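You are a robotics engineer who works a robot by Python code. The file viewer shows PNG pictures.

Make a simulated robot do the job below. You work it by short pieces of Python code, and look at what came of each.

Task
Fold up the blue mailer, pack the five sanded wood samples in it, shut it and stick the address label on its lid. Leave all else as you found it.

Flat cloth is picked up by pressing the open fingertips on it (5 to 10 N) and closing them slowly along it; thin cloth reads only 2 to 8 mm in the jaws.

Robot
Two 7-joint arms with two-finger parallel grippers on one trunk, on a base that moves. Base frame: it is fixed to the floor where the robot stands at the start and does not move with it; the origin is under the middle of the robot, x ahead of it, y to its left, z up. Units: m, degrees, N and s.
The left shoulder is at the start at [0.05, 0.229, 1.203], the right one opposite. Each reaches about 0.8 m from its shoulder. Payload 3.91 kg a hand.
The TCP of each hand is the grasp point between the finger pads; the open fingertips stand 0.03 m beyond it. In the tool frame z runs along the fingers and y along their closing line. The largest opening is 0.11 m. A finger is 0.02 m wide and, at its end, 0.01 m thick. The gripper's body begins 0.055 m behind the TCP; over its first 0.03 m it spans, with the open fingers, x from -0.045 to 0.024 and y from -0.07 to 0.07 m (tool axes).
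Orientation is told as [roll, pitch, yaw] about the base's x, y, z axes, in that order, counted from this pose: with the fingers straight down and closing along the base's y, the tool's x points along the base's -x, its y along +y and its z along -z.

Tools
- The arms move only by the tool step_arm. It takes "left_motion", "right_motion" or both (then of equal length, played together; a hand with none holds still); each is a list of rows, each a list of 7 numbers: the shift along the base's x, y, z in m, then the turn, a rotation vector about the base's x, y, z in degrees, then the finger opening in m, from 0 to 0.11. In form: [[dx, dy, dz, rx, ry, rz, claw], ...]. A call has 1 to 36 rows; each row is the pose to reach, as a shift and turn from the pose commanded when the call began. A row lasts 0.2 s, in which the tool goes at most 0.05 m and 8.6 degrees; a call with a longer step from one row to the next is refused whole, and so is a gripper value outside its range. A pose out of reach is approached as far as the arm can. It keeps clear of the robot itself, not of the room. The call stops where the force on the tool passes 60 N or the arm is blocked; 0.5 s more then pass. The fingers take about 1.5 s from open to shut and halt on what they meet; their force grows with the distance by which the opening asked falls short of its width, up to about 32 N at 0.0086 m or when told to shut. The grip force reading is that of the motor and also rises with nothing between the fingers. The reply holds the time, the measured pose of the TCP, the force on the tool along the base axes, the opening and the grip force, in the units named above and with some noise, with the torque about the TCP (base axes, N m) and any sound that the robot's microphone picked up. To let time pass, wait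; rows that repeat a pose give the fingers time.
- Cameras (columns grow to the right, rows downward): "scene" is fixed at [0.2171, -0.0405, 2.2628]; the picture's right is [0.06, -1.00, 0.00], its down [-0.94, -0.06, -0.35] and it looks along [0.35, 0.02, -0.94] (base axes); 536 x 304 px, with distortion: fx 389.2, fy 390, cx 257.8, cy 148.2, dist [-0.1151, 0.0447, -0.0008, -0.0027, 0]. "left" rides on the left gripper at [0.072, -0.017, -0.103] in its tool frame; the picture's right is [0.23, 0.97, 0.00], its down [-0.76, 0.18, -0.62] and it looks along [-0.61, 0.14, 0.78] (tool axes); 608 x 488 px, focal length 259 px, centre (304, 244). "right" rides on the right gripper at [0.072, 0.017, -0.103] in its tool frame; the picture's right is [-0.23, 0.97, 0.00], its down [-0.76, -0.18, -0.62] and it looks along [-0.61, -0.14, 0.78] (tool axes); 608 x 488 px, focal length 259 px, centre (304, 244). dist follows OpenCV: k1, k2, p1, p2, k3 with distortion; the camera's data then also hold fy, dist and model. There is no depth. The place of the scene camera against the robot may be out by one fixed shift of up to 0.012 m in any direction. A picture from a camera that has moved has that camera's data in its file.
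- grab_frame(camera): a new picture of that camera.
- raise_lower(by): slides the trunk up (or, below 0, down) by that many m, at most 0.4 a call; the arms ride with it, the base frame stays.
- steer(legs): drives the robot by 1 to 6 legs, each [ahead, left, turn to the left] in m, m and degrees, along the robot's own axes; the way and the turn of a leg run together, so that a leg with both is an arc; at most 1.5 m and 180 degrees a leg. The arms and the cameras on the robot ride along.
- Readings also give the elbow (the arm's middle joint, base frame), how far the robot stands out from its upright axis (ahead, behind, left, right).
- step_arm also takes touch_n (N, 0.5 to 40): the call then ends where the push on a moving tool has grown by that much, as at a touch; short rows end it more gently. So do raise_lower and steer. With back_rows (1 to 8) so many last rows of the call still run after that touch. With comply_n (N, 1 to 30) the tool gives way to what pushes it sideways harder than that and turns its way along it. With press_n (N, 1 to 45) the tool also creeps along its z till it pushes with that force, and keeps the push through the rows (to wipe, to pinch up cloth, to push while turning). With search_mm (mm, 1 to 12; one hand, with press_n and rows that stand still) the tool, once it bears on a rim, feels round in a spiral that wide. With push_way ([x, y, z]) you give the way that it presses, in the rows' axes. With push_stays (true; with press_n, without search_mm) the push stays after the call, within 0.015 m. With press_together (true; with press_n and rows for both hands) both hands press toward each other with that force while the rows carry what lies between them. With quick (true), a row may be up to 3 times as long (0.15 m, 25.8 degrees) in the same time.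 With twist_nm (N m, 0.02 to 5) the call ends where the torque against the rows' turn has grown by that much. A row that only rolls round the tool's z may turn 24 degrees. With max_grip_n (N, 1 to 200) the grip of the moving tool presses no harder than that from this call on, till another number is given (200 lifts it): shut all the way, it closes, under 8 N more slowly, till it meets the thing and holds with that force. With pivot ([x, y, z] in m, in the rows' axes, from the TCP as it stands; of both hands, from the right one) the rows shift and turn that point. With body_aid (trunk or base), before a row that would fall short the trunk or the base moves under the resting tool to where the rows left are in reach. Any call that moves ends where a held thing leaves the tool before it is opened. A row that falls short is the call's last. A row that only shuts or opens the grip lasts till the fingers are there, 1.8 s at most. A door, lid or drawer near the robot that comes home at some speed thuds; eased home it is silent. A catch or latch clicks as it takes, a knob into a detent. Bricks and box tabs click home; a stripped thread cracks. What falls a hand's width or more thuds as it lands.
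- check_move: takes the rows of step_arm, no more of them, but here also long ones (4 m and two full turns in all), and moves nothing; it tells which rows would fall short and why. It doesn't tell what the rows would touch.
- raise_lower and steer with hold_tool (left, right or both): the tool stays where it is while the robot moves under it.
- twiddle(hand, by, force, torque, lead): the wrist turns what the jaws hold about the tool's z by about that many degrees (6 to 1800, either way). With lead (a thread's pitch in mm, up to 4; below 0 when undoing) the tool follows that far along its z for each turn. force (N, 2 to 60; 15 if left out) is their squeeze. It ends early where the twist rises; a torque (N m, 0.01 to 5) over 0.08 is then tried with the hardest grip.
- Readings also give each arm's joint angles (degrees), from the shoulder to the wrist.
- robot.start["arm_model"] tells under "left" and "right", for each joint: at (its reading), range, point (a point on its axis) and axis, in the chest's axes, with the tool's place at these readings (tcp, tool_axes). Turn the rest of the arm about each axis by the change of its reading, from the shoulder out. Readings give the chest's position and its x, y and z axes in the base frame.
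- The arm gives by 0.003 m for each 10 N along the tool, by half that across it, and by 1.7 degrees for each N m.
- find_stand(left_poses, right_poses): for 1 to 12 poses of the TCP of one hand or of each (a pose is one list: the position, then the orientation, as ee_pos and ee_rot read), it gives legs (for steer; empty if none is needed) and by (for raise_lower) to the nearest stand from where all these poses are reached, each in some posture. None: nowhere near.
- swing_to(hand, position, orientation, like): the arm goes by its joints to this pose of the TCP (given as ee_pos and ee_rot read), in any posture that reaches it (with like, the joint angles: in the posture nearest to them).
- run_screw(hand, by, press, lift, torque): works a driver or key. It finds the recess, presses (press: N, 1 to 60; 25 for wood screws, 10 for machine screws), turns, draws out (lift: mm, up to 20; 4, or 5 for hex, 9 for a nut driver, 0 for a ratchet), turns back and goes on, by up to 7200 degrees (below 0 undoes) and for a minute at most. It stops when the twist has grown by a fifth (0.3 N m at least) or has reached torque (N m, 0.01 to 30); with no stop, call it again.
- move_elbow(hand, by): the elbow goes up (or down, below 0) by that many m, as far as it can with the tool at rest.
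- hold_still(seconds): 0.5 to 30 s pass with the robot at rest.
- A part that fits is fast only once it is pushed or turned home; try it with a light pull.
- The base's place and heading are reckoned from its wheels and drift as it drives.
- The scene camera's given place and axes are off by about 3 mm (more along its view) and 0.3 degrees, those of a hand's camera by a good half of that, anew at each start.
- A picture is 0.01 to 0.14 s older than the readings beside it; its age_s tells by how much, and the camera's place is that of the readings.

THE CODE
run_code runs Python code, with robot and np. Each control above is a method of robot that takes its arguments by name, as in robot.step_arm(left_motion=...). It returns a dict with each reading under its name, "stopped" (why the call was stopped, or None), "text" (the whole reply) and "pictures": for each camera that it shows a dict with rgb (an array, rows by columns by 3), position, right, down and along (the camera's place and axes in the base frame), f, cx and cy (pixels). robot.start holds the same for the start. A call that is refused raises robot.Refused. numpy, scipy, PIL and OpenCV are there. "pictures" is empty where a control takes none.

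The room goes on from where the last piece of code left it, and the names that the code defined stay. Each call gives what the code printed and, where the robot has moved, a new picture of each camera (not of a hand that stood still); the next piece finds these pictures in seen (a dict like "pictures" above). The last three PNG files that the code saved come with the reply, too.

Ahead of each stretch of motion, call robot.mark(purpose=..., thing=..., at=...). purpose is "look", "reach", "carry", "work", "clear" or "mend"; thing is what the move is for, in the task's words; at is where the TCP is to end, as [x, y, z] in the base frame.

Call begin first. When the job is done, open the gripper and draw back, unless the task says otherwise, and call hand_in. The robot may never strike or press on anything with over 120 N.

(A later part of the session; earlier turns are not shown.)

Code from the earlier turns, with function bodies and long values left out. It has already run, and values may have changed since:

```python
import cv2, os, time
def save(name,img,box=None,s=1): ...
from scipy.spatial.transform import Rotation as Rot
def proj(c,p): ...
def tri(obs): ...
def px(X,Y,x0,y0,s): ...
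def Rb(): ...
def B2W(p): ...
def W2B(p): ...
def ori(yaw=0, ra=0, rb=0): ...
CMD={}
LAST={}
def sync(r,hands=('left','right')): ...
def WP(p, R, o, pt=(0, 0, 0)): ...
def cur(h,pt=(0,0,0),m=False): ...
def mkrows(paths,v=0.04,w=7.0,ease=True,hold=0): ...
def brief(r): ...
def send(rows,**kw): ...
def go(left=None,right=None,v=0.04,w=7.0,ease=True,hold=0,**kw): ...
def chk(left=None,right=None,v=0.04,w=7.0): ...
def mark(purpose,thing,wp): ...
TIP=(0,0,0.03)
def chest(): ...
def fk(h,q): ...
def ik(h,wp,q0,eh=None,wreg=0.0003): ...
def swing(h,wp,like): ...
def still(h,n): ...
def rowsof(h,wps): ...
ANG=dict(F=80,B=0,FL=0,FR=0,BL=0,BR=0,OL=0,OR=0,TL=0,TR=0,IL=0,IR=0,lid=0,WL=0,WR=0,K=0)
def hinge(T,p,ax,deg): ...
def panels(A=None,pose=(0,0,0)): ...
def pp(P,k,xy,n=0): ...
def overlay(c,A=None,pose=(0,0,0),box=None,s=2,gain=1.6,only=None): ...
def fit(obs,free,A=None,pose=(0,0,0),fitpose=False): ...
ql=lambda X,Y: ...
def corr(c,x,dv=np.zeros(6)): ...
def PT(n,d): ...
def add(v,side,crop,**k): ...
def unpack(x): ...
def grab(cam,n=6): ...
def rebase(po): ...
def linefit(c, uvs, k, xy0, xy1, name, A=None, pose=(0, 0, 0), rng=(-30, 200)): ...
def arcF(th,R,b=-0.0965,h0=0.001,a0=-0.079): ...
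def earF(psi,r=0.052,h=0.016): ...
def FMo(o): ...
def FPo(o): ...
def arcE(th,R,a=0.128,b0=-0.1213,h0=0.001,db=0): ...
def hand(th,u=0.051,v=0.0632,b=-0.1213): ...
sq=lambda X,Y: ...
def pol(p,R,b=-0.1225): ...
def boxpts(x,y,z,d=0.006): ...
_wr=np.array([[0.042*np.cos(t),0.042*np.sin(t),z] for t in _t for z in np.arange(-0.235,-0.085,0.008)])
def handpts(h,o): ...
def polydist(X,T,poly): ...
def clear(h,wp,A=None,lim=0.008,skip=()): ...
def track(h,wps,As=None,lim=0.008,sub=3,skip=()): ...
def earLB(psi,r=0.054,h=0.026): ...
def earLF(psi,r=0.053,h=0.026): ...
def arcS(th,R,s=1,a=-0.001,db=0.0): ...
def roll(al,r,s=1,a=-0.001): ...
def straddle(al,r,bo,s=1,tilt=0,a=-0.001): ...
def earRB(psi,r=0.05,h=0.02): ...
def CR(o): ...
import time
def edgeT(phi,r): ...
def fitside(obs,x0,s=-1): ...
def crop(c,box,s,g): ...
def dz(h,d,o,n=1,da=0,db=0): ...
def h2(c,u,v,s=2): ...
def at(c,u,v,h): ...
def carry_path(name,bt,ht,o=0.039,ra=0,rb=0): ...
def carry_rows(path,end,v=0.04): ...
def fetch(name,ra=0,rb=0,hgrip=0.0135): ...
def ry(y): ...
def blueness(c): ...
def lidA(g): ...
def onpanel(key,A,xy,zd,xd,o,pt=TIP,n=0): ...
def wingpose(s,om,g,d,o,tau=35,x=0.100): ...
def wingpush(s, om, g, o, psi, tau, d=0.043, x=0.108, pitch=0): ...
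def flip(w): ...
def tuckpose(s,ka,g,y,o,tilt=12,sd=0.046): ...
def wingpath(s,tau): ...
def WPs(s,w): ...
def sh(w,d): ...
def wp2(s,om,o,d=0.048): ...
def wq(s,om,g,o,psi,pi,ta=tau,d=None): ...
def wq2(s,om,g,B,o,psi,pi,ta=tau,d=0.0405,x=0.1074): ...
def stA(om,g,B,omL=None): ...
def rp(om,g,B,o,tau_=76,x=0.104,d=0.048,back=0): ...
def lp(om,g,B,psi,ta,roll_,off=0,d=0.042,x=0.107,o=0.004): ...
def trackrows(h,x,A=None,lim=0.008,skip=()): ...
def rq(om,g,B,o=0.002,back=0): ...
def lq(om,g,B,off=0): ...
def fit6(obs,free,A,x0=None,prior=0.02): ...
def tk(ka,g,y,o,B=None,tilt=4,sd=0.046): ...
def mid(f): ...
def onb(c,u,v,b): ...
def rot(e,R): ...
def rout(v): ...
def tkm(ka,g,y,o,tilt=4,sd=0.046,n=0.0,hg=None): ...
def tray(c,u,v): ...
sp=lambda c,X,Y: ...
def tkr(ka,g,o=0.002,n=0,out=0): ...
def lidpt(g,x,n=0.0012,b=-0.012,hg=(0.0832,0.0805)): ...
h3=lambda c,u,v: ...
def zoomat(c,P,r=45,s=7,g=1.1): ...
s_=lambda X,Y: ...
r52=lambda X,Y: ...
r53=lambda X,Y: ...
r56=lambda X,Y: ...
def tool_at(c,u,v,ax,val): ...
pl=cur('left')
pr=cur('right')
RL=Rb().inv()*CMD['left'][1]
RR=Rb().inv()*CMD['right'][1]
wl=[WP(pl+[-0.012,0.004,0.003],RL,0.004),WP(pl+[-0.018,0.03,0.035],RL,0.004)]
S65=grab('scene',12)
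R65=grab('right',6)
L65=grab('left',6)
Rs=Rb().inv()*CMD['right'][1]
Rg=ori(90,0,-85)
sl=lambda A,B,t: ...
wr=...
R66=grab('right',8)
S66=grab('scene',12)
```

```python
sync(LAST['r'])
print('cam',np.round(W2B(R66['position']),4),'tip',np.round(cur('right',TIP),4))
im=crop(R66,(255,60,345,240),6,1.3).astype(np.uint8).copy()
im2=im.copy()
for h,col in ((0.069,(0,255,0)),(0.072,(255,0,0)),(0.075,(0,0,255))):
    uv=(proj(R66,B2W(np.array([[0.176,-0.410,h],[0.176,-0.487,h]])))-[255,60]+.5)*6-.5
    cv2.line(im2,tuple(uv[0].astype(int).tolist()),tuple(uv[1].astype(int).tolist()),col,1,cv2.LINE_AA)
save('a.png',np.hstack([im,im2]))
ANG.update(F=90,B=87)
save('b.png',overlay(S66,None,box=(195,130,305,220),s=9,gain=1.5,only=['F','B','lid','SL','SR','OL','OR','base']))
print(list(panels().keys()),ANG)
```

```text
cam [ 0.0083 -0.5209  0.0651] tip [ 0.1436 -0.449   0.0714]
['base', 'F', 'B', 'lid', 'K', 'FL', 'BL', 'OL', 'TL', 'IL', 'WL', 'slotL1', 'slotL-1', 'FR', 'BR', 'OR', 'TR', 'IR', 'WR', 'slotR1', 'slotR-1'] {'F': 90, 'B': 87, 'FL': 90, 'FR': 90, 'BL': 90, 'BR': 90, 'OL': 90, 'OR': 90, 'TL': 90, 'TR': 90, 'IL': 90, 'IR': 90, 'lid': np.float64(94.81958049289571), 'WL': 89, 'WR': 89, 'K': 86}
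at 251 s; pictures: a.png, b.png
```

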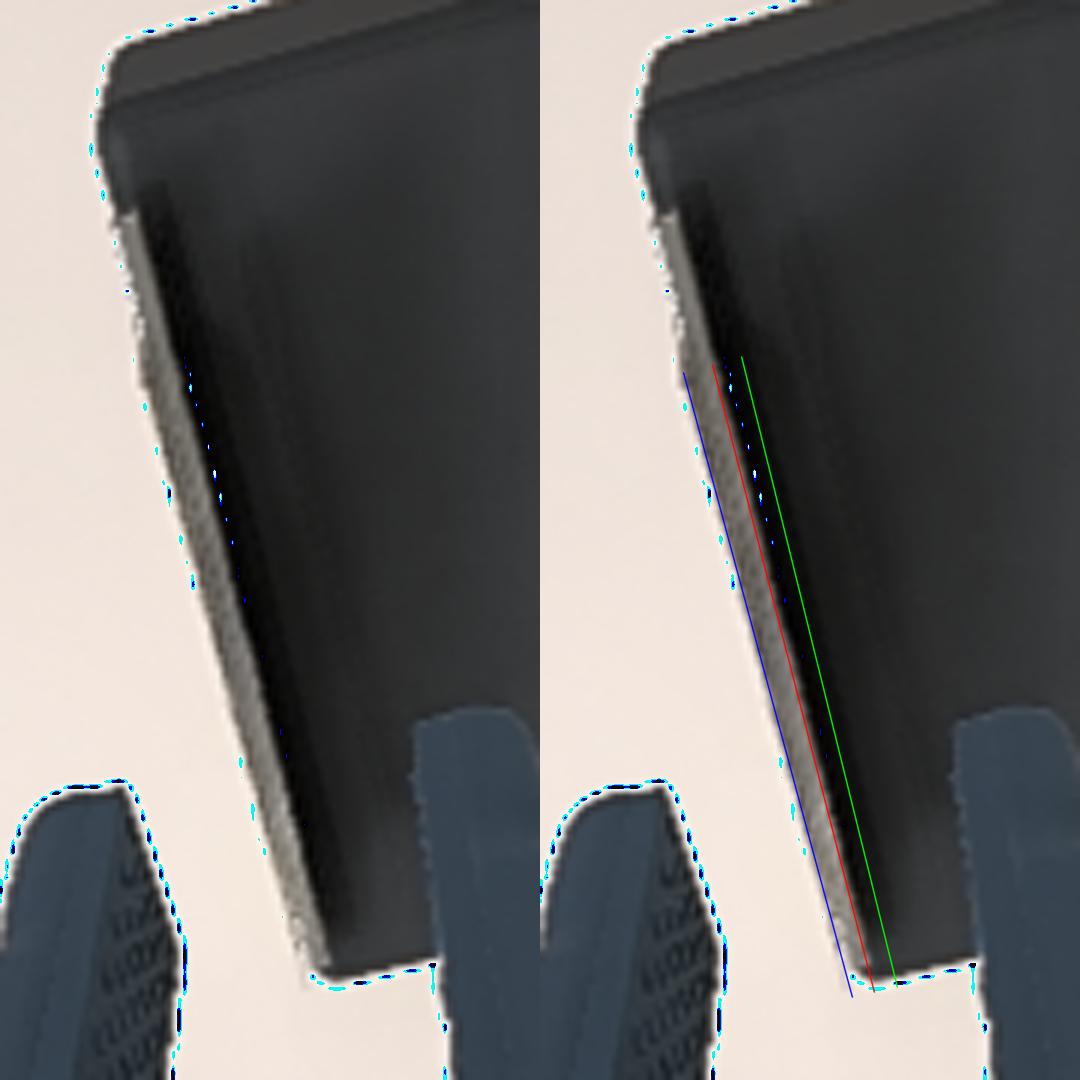

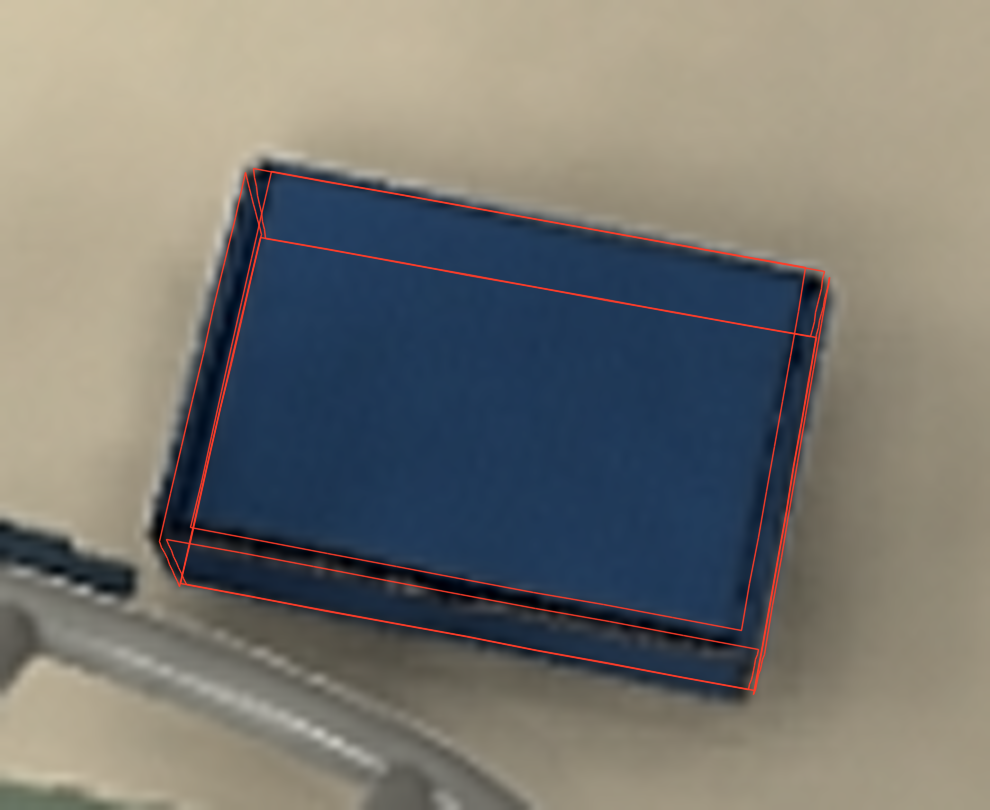

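```python
Rg=ori(90,0,-86)
wr=[WP([0.168,-0.449,0.0745],Rg,0.018,TIP),WP([0.194,-0.449,0.0747],Rg,0.012,TIP)]
mark('reach','address label',wr[-1])
r=go(right=wr,v=0.015,w=4)
R67=grab('right',8);S67=grab('scene',12)
print('tip',np.round(cur('right',TIP,True),4))
save('a.png',crop(R67,(200,20,400,320),4,1.2))
save('c.png',crop(S67,(330,105,410,200),9,1.3))
```

```text
t=253.1 stopped=None
 L tcp(box mm)=[-111.7  153.5  111.3] rpy=[ 0.4 65.5 90.2] F=[ 0.1 -0.8  0.7] M=[ 0.01 -0.01  0.  ] open=0.0035 grip=0.1 q=[ 11  58 -49 110 -61  43 -90] elb=[-0.32  0.51  0.3 ]
 R tcp(box mm)=[ 164.1 -450.1   75.6] rpy=[-85.9   0.   90.1] F=[ 0.2  0.3 -0.2] M=[ 0.01  0.03 -0.01] open=0.0123 grip=0.0 q=[  57   50 -121   53  -71  -53   91] elb=[-0.2  -0.43  0.34]
  >> right joints allow a turn about the tool's z of: [80.0, -260.0]
tip [ 0.194  -0.45    0.0735]
at 253 s; pictures: scene, right, a.png, c.png
```

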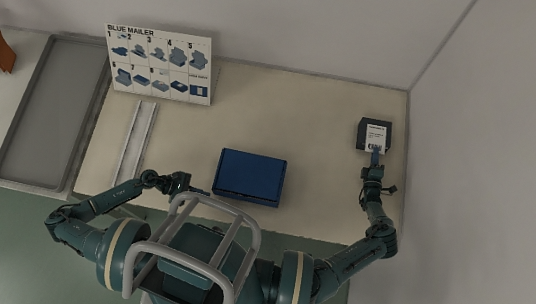

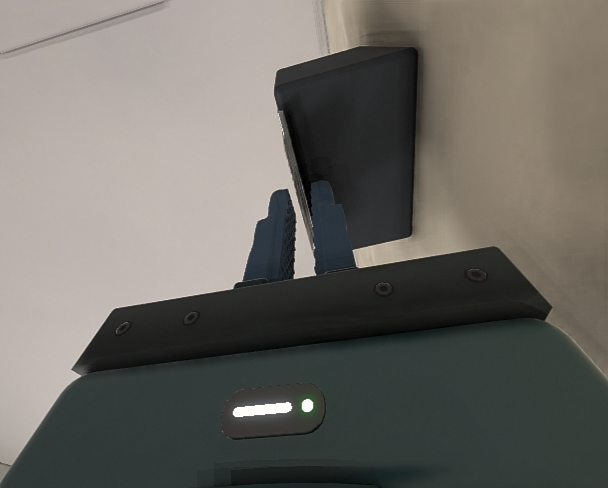

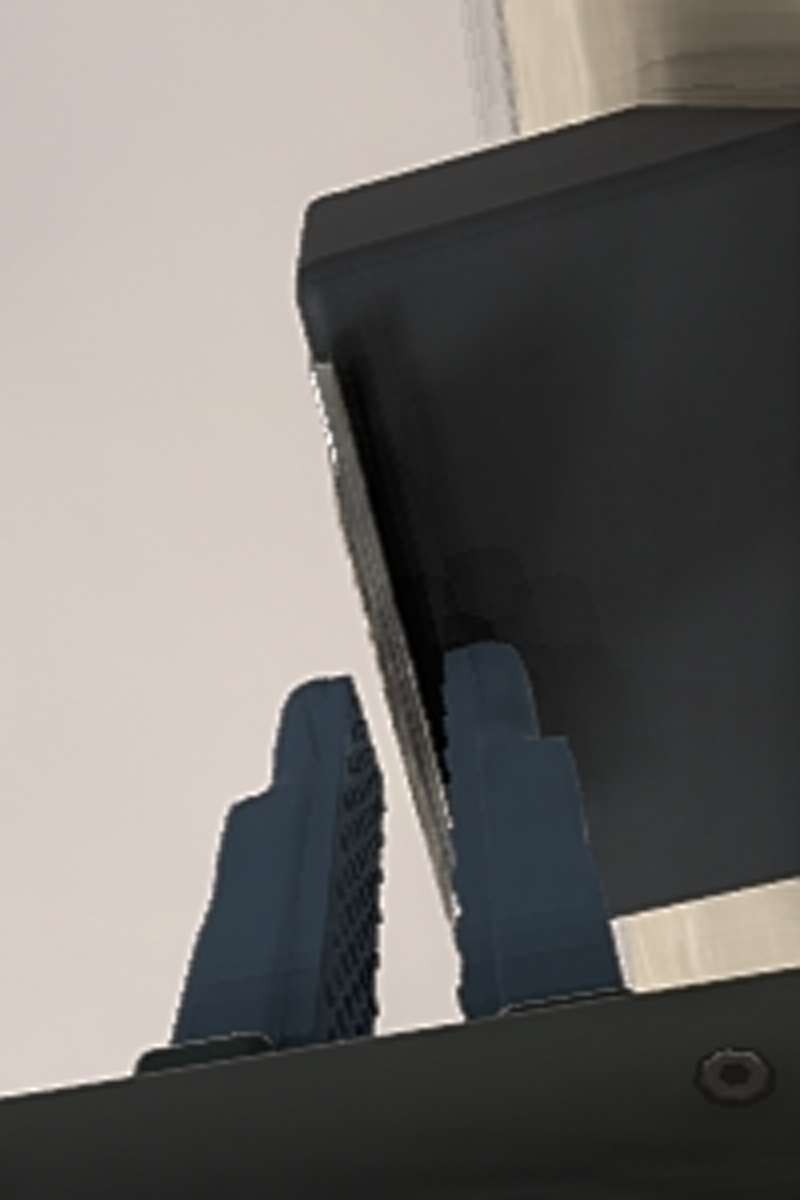

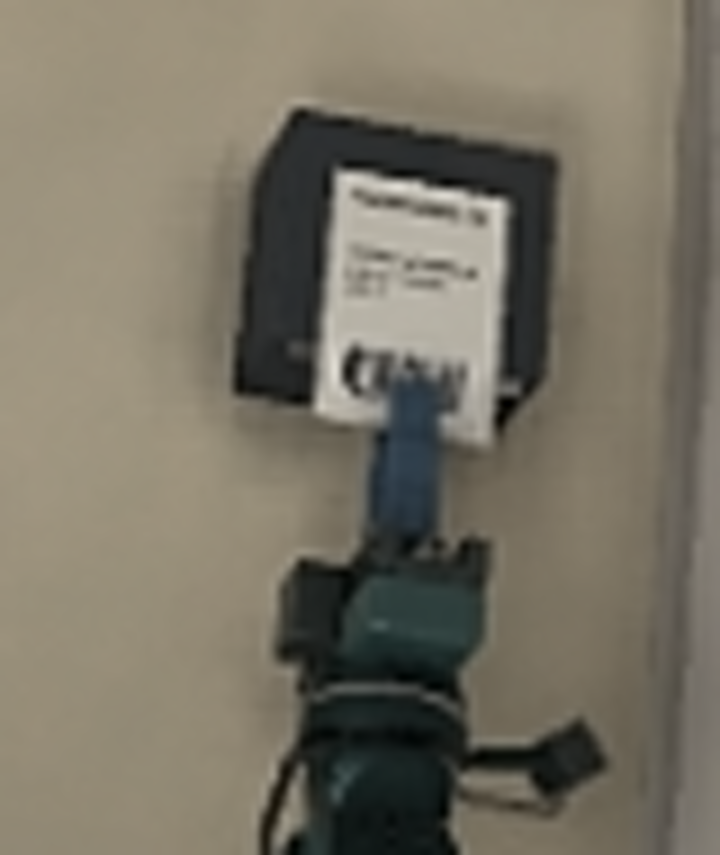

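```python
Rg=ori(90,0,-88)
w=WP([0.194,-0.449,0.0757],Rg,0.0,TIP)
mark('reach','address label',w)
x=rowsof('right',[w,w,w,w]);x[0,:6]*=0.5;x[0,6]=0.006
r=send({'right':x})
R68=grab('right',8);S68=grab('scene',12)
print('tip',np.round(cur('right',TIP,True),4))
save('a.png',crop(R68,(200,20,400,320),4,1.2))
save('c.png',crop(S68,(330,105,410,200),9,1.3))
```

```text
t=253.9 stopped=None
 L tcp(box mm)=[-111.9  153.8  111.3] rpy=[ 0.4 65.5 90.2] F=[0.4 0.1 0.6] M=[ 0.   -0.02  0.  ] open=0.0035 grip=0.0 q=[ 11  58 -49 110 -61  43 -90] elb=[-0.32  0.51  0.3 ]
 R tcp(box mm)=[ 161.9 -448.9   78.3] rpy=[-88.1  -0.   89.9] F=[-1.   0.9  2.2] M=[-0.02 -0.11  0.01] open=0.0002 grip=31.9 q=[  56   48 -121   51  -71  -56   92] elb=[-0.19 -0.42  0.33]
  >> left_mean force: [0.28, -0.31, -0.19]
  >> right_mean force: [-0.35, 0.85, 2.81]
  >> right joints allow a turn about the tool's z of: [80.0, -260.0]
tip [ 0.1919 -0.449   0.0773]
at 254 s; pictures: scene, right, a.png, c.png
```

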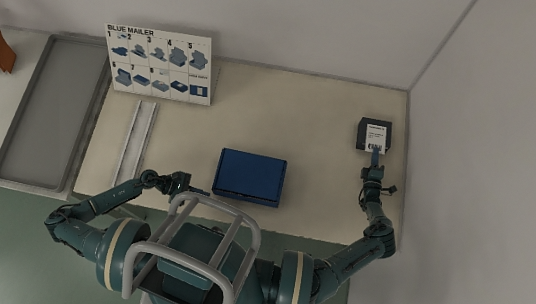

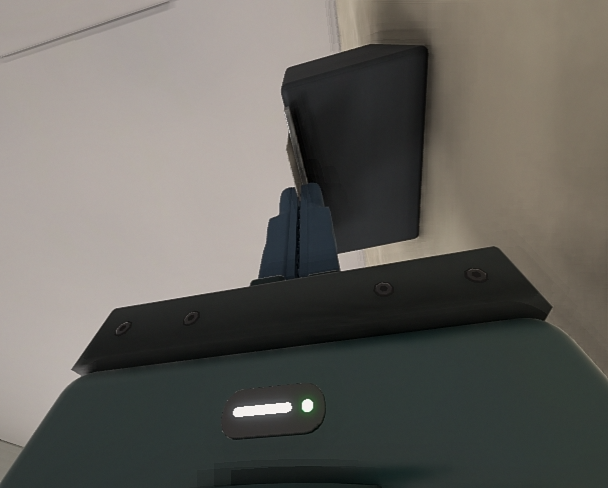

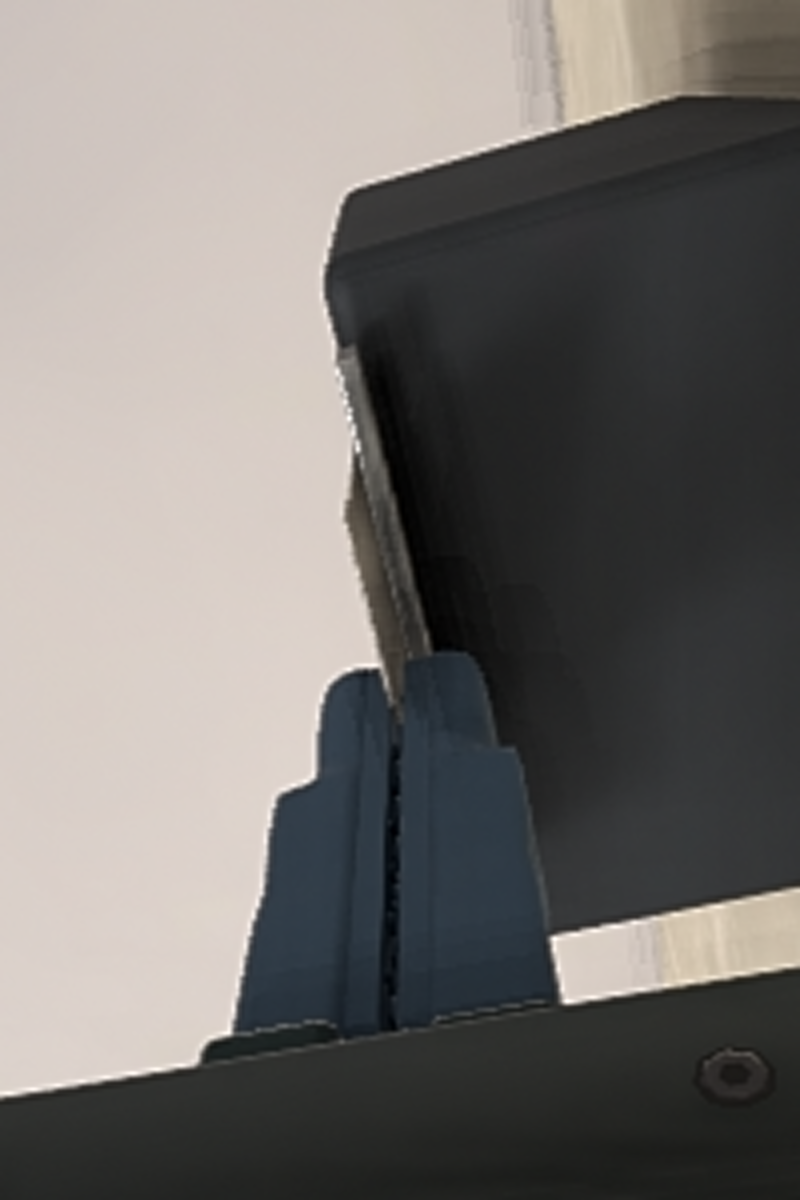

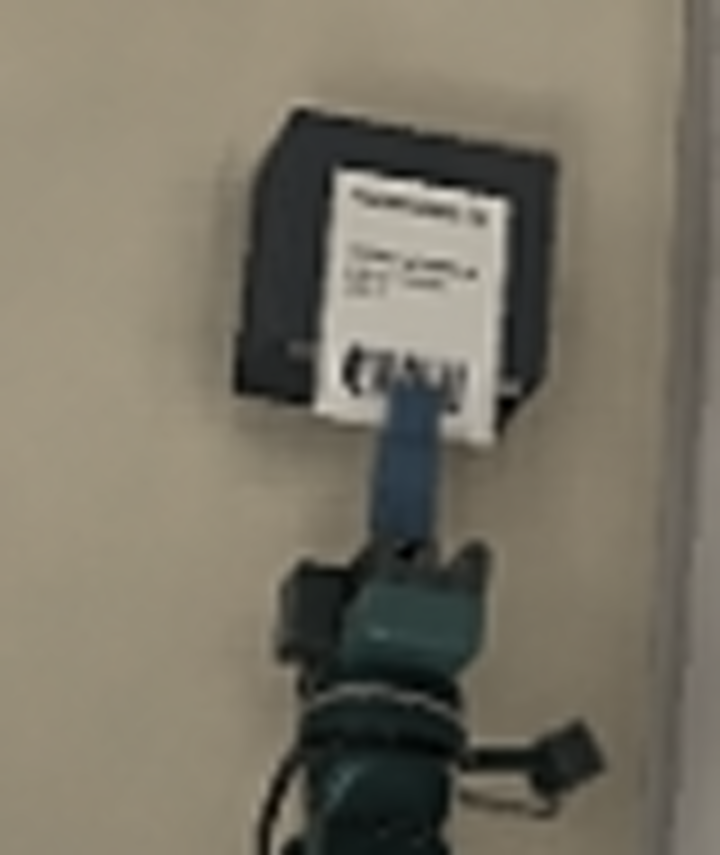

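```python
wr=[WP([0.192,-0.449,0.086],ori(90,0,-87),0.0,TIP),WP([0.184,-0.449,0.105],ori(90,0,-86),0.0,TIP)]
mark('carry','address label',wr[-1])
r=go(right=wr,v=0.005,w=3,touch_n=12)
R69=grab('right',8);S69=grab('scene',12)
print('tip',np.round(cur('right',TIP,True),4))
save('a.png',crop(R69,(150,0,450,320),3.5,1.2))
save('c.png',crop(S69,(330,105,410,200),9,1.3))
```

```text
t=255.9 stopped=None
 L tcp(box mm)=[-111.7  153.6  111.3] rpy=[ 0.4 65.5 90.2] F=[ 0.  -0.2  0.9] M=[-0.01 -0.01  0.01] open=0.0035 grip=0.1 q=[ 11  58 -49 110 -61  43 -90] elb=[-0.32  0.51  0.3 ]
 R tcp(box mm)=[ 153.7 -448.3  107.6] rpy=[-85.8   0.2  89.8] F=[-0.4  0.6  0.6] M=[0.01 0.03 0.02] open=0.0002 grip=32.5 q=[  61   56 -120   64  -70  -52   84] elb=[-0.21 -0.45  0.37]
  >> right joints allow a turn about the tool's z of: [90.0, -260.0]
tip [ 0.1836 -0.4484  0.1054]
at 256 s; pictures: scene, right, a.png, c.png
```

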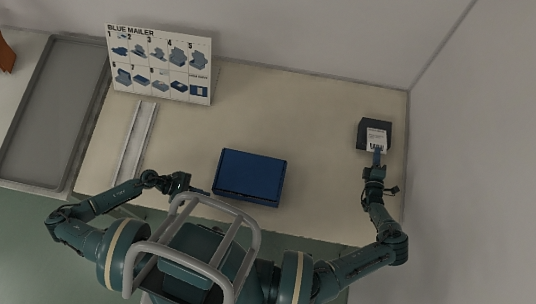

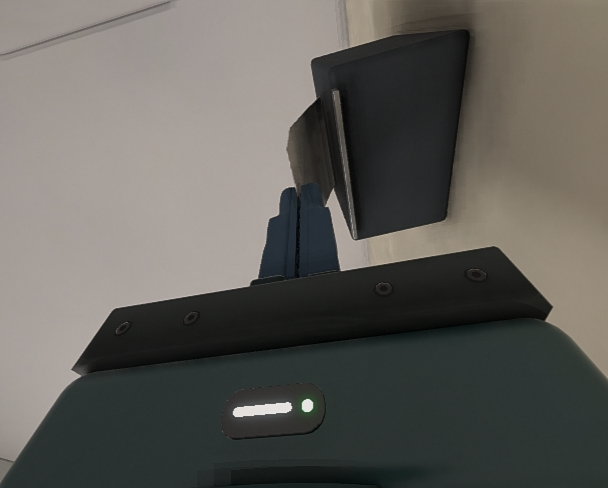

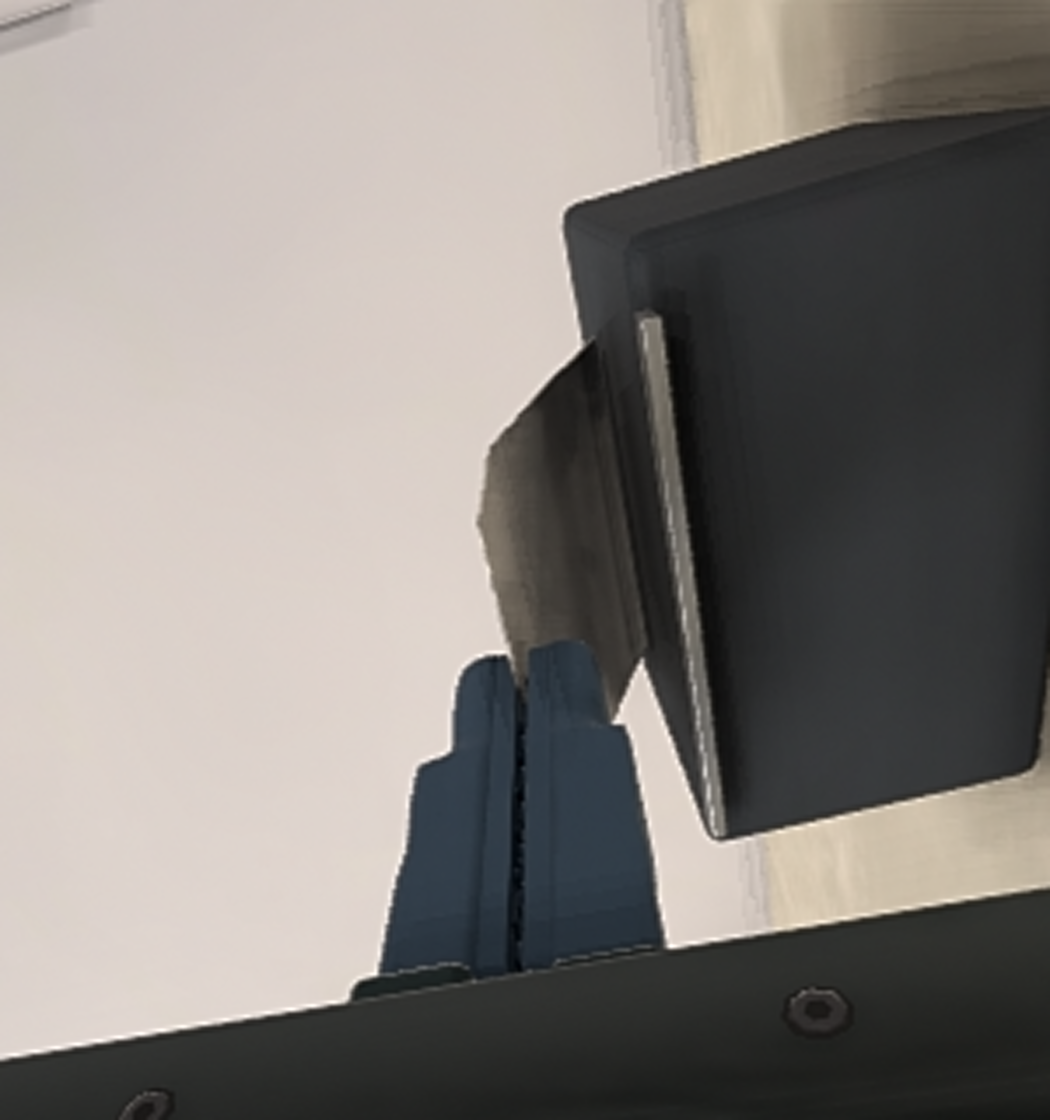

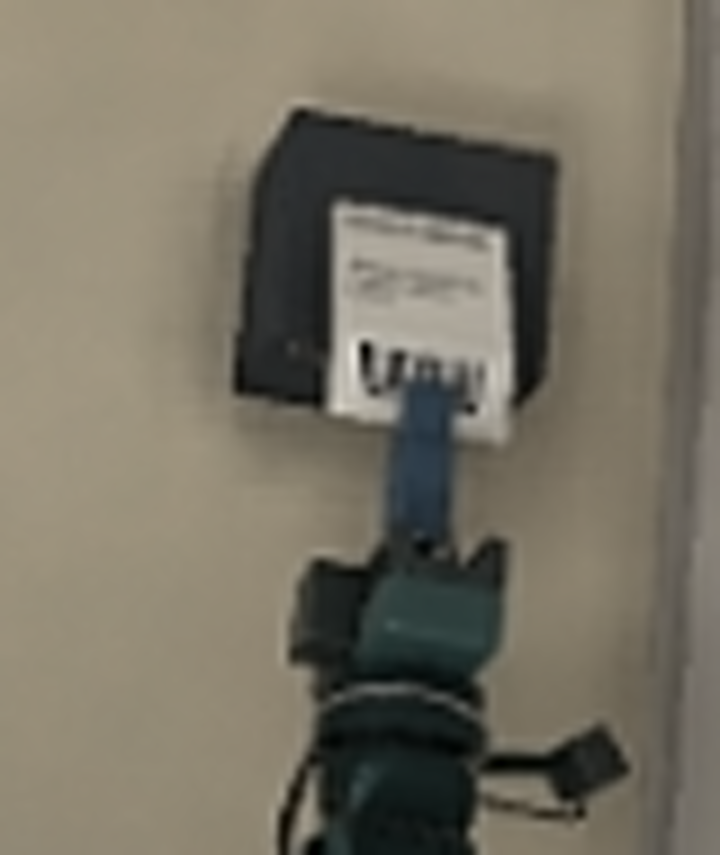

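```python
Rg=ori(90,0,-86)
wr=[WP([0.175,-0.446,0.14],Rg,0.0,TIP),WP([0.14,-0.40,0.175],Rg,0.0,TIP),WP([0.07,-0.28,0.175],Rg,0.0,TIP)]
mark('carry','address label',wr[-1])
r=go(right=wr,v=0.025,w=3)
time.sleep(1.0)
R70=grab('right',8);S70=grab('scene',12);L70=grab('left',6)
print('tip',np.round(cur('right',TIP,True),4))
save('a.png',crop(R70,(200,40,500,320),3.5,1.2))
save('b.png',L70['rgb']*1.2,None,1.5)
save('c.png',crop(S70,(280,105,410,220),7,1.3))
```

```text
t=258.6 stopped=None
 L tcp(box mm)=[-111.5  153.5  111.4] rpy=[ 0.4 65.5 90.3] F=[-0.7 -0.6  0.4] M=[-0.02 -0.   -0.03] open=0.0035 grip=0.1 q=[ 11  58 -49 110 -61  43 -90] elb=[-0.33  0.51  0.29]
 R tcp(box mm)=[  38.6 -279.5  177.3] rpy=[-85.8   0.3  89.8] F=[ 0.2 -0.6  0.6] M=[-0.    0.01 -0.01] open=0.0002 grip=32.1 q=[  65   66 -122  116  -52  -71   41] elb=[-0.24 -0.48  0.39]
  >> right joints allow a turn about the tool's z of: [130.0, -220.0]
tip [ 0.0685 -0.2797  0.1751]
at 259 s; pictures: scene, right, a.png, b.png, c.png
```

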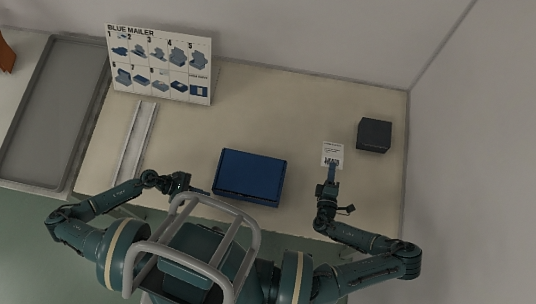

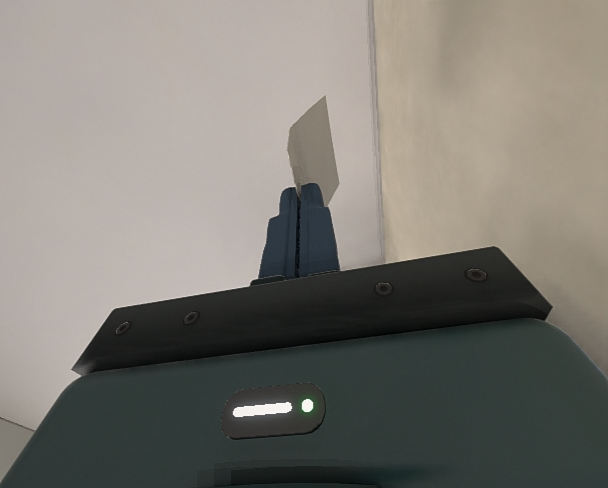

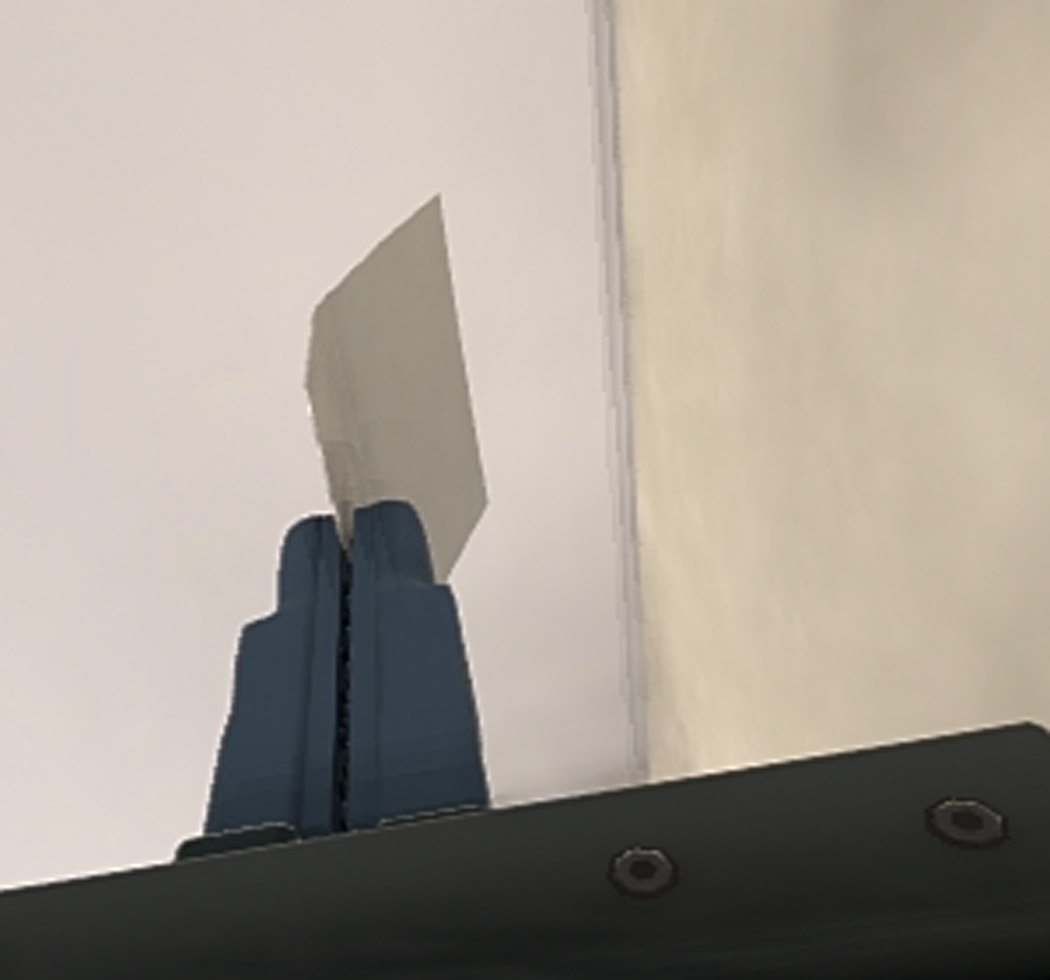

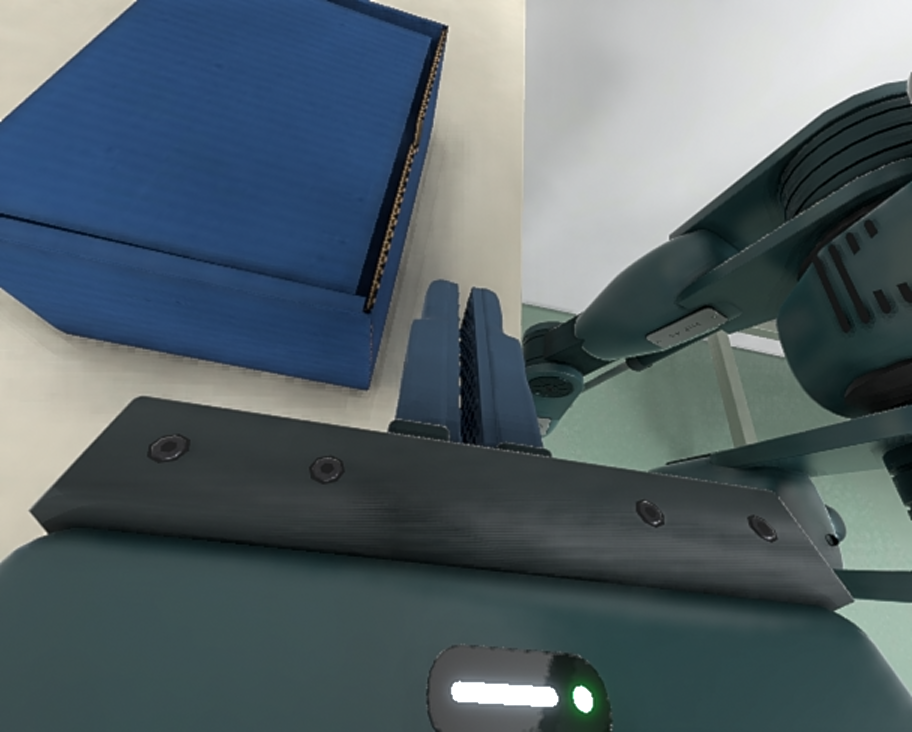

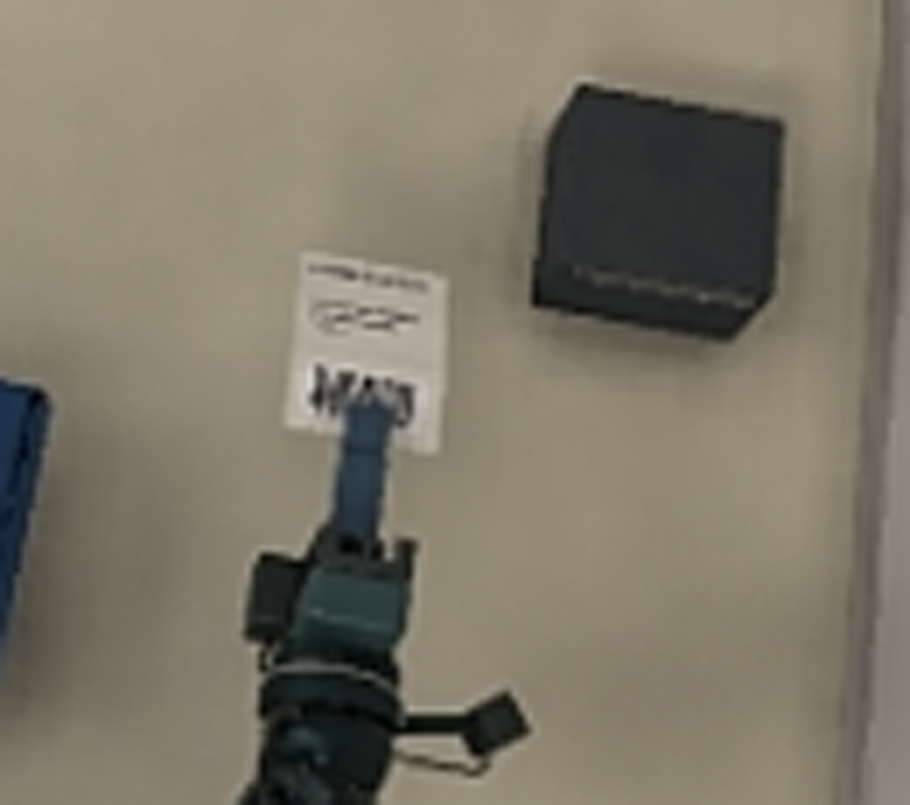

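```python
r70=lambda X,Y:(R70,)+px(X,Y,200,40,3.5)
s70=lambda X,Y:(S70,)+px(X,Y,280,105,7)
tip=cur('right',TIP,True)
for k,o in dict(FR=[r70(439,193),s70(448,274)],FL=[r70(487,499),s70(303,252)],NR=[r70(305,384),s70(438,453)]).items():
    p,e=tri(o);print(k,np.round((W2B(p)-tip)*1e3,1),e)
print('NL',np.round((at(*s70(286,426),tip[2]+0.001)-tip)*1e3,1))
save('a.png',crop(R70,(275,85,355,215),9,1.2))
P=panels();print({k:np.round(P[k][1],4).tolist() for k in ('lid','F','OL','TL')})
save('b.png',overlay(R65,None,box=(90,10,600,290),s=3,gain=1.5,only=['F','lid','OL','OR','TL','TR']))
save('c.png',overlay(L70,None,box=(0,0,320,280),s=3,gain=1.3,only=['F','lid','OL','OR','TL','TR']))
```

```text
FR [ 92.4 -36.6 -34.3] [0.0006, 0.0006]
FL [ 91.   38.5 -34.6] [0.0009, 0.0009]
NR [-16.5 -37.1  -1.7] [0.0004, 0.0004]
NL [-17.4  39.3   1. ]
{'lid': [[0.1572, -0.1134], [0.1572, 0.1134], [0.3118, 0.1134], [0.3118, -0.1134]], 'F': [[-0.079, -0.1213], [-0.079, 0.1213], [-0.1572, 0.1213], [-0.1572, -0.1213]], 'OL': [[-0.0805, 0.1238], [0.0805, 0.1238], [0.0805, 0.2025], [-0.0805, 0.2025]], 'TL': [[-0.0765, 0.2025], [0.0765, 0.2025], [0.0765, 0.2091], [-0.0765, 0.2091]]}
at 259 s; pictures: a.png, b.png, c.png
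```

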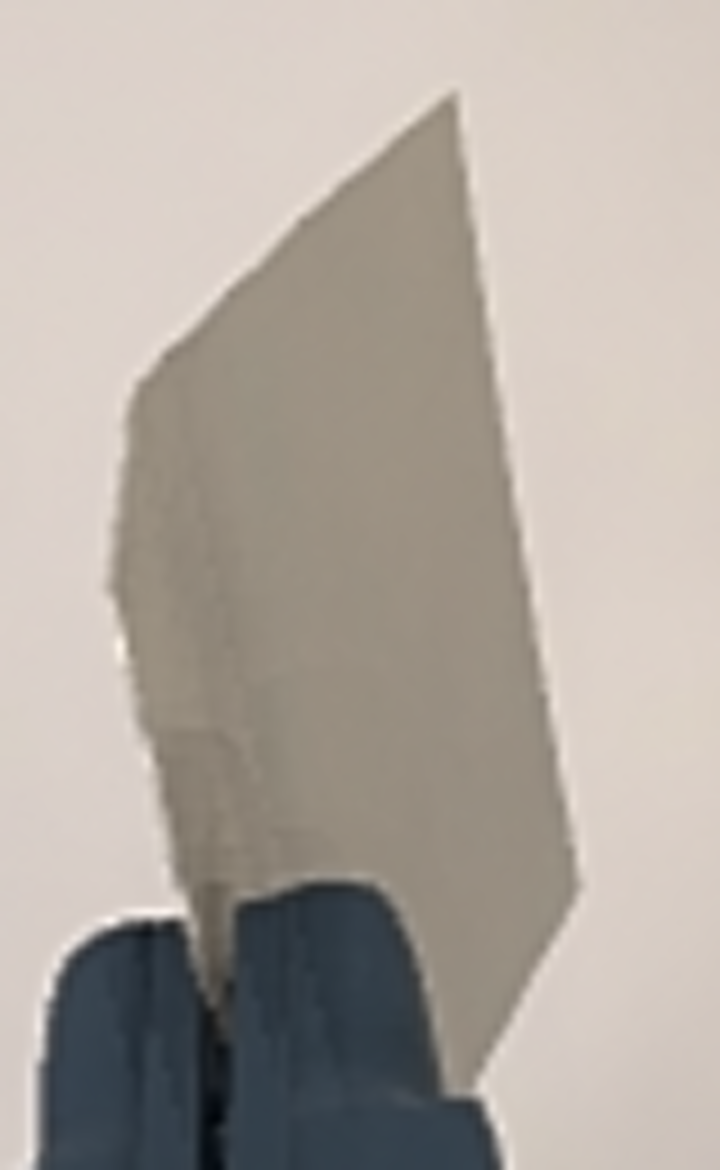

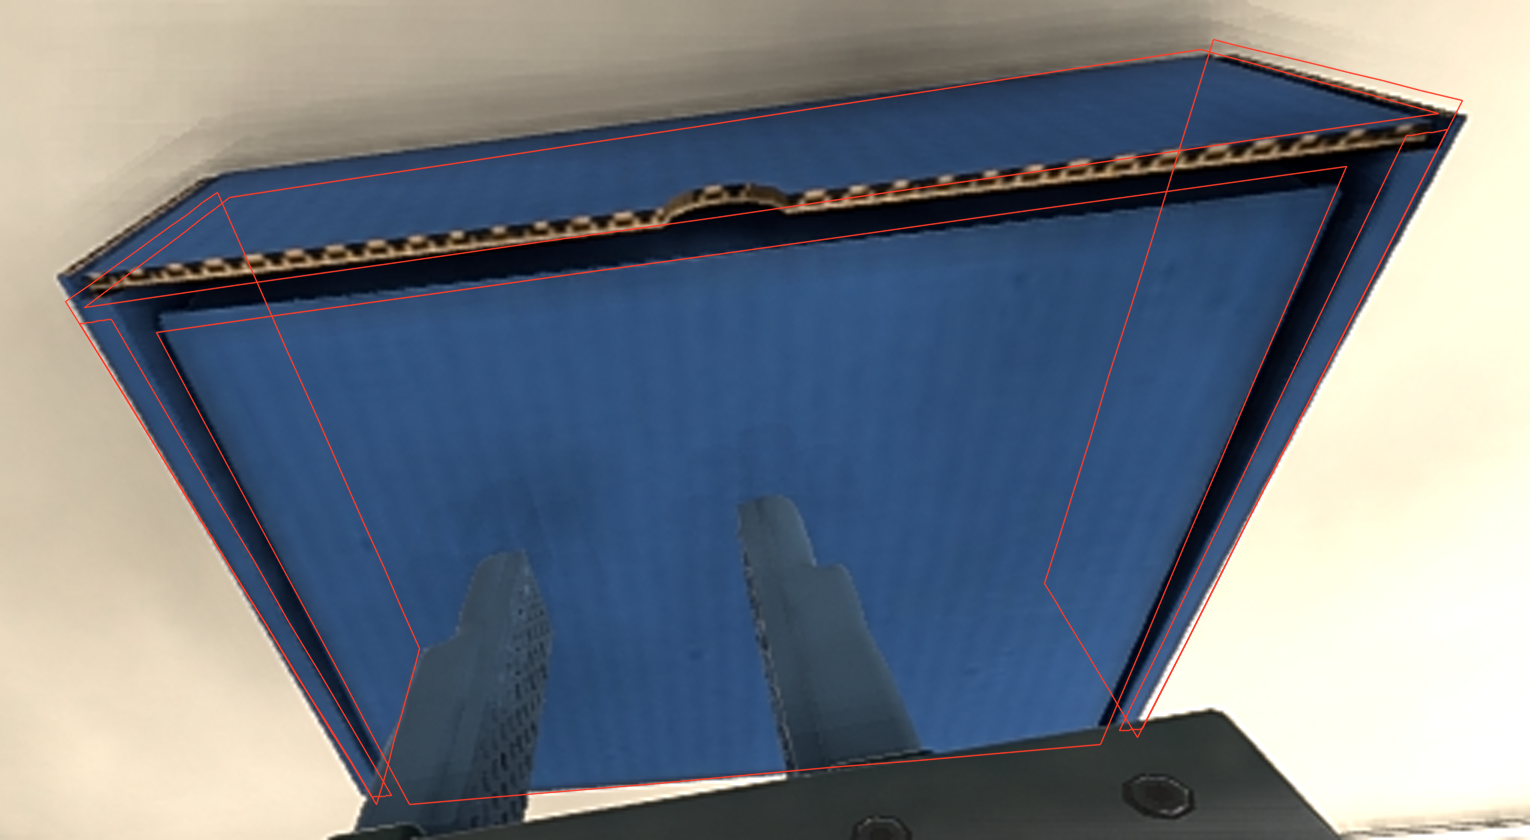

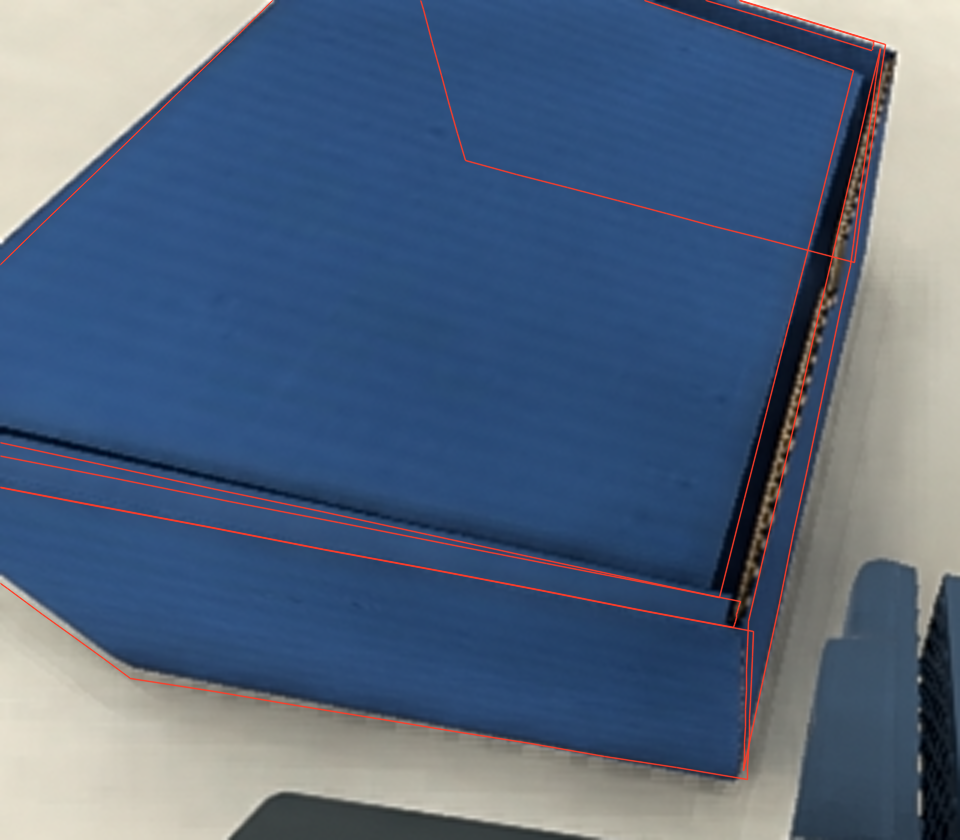

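```python
r65=lambda X,Y:(R65,)+px(X,Y,90,10,3)
l70=lambda X,Y:(L70,)+px(X,Y,0,0,3)
s66=lambda X,Y:(S66,)+px(X,Y,195,130,9)
obs=[('lid',(0.3118,-0.1134),r65(159,313)),('lid',(0.3118,0.1134),r65(1341,185)),('OR',(-0.0805,-0.2025),r65(60,276)),('OL',(-0.0805,0.2025),r65(1465,117)),
('OR',(-0.0805,-0.1238),r65(215,175)),('OL',(-0.0805,0.1238),r65(1212,55)),
('lid',(0.3118,-0.1134),l70(861,76)),('lid',(0.3118,0.1134),l70(712,590)),('OL',(-0.0805,0.1238),l70(737,780)),('OL',(0.0805,0.1238),l70(135,666)),('OL',(-0.0805,0.2025),l70(742,629)),
('OL',(-0.0805,0.2025),s66(152,537)),('OR',(0.0805,-0.2025),s66(832,285)),('OR',(-0.0805,-0.1238),s66(745,698)),('OL',(0.0805,0.2025),s66(243,170))]
A,po=fit(obs,['lid'],fitpose=True)
# label edge profile (right edge lies at b = tip_b-0.037)
for XY in [(110,590),(120,490),(133,393),(170,345),(240,280),(305,215),(380,152),(456,91)]:
    p=onb(R70,*px(*XY,275,85,9),tip[1]-0.0368);print(XY,np.round((p-tip)*1e3,1))
print('lid top',np.round(pp(panels(A,po),'lid',[(0.1572,0),(0.3118,0)],0)*1e3,1))
save('b.png',overlay(R65,A,po,box=(90,10,600,290),s=3,gain=1.5,only=['F','lid','OL','OR','TL','TR']))
save('c.png',overlay(S66,A,po,box=(195,130,305,220),s=9,gain=1.5,only=['F','lid','OL','OR']))
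```

```text
{'lid': 94.9} [-0.0006 -0.001  -1.4072] res [-2.6  0.2  0.6 -1.9 -0.7  1.3 -1.8  0.  -0.6 -0.   0.6 -1.1  0.5 -0.3
 -1.4  2.8  0.2  0.2 -3.1  0.1 -0.6  1.3  0.6 -0.3  0.3  0.2  0.5  0.4
  1.2 -0.2]
(110, 590) [-18.  -36.8  -1.8]
(120, 490) [ -1.6 -36.8  -2.7]
(133, 393) [ 18.1 -36.8  -4. ]
(170, 345) [ 27.5 -36.8  -6.7]
(240, 280) [ 40.4 -36.8 -12.2]
(305, 215) [ 55.5 -36.8 -18.2]
(380, 152) [ 71.  -36.8 -25.6]
(456, 91) [ 87.9 -36.8 -34.1]
lid top [[ 82.4  -3.   79.6]
 [-72.    0.8  74.5]]
at 259 s; pictures: b.png, c.png
```

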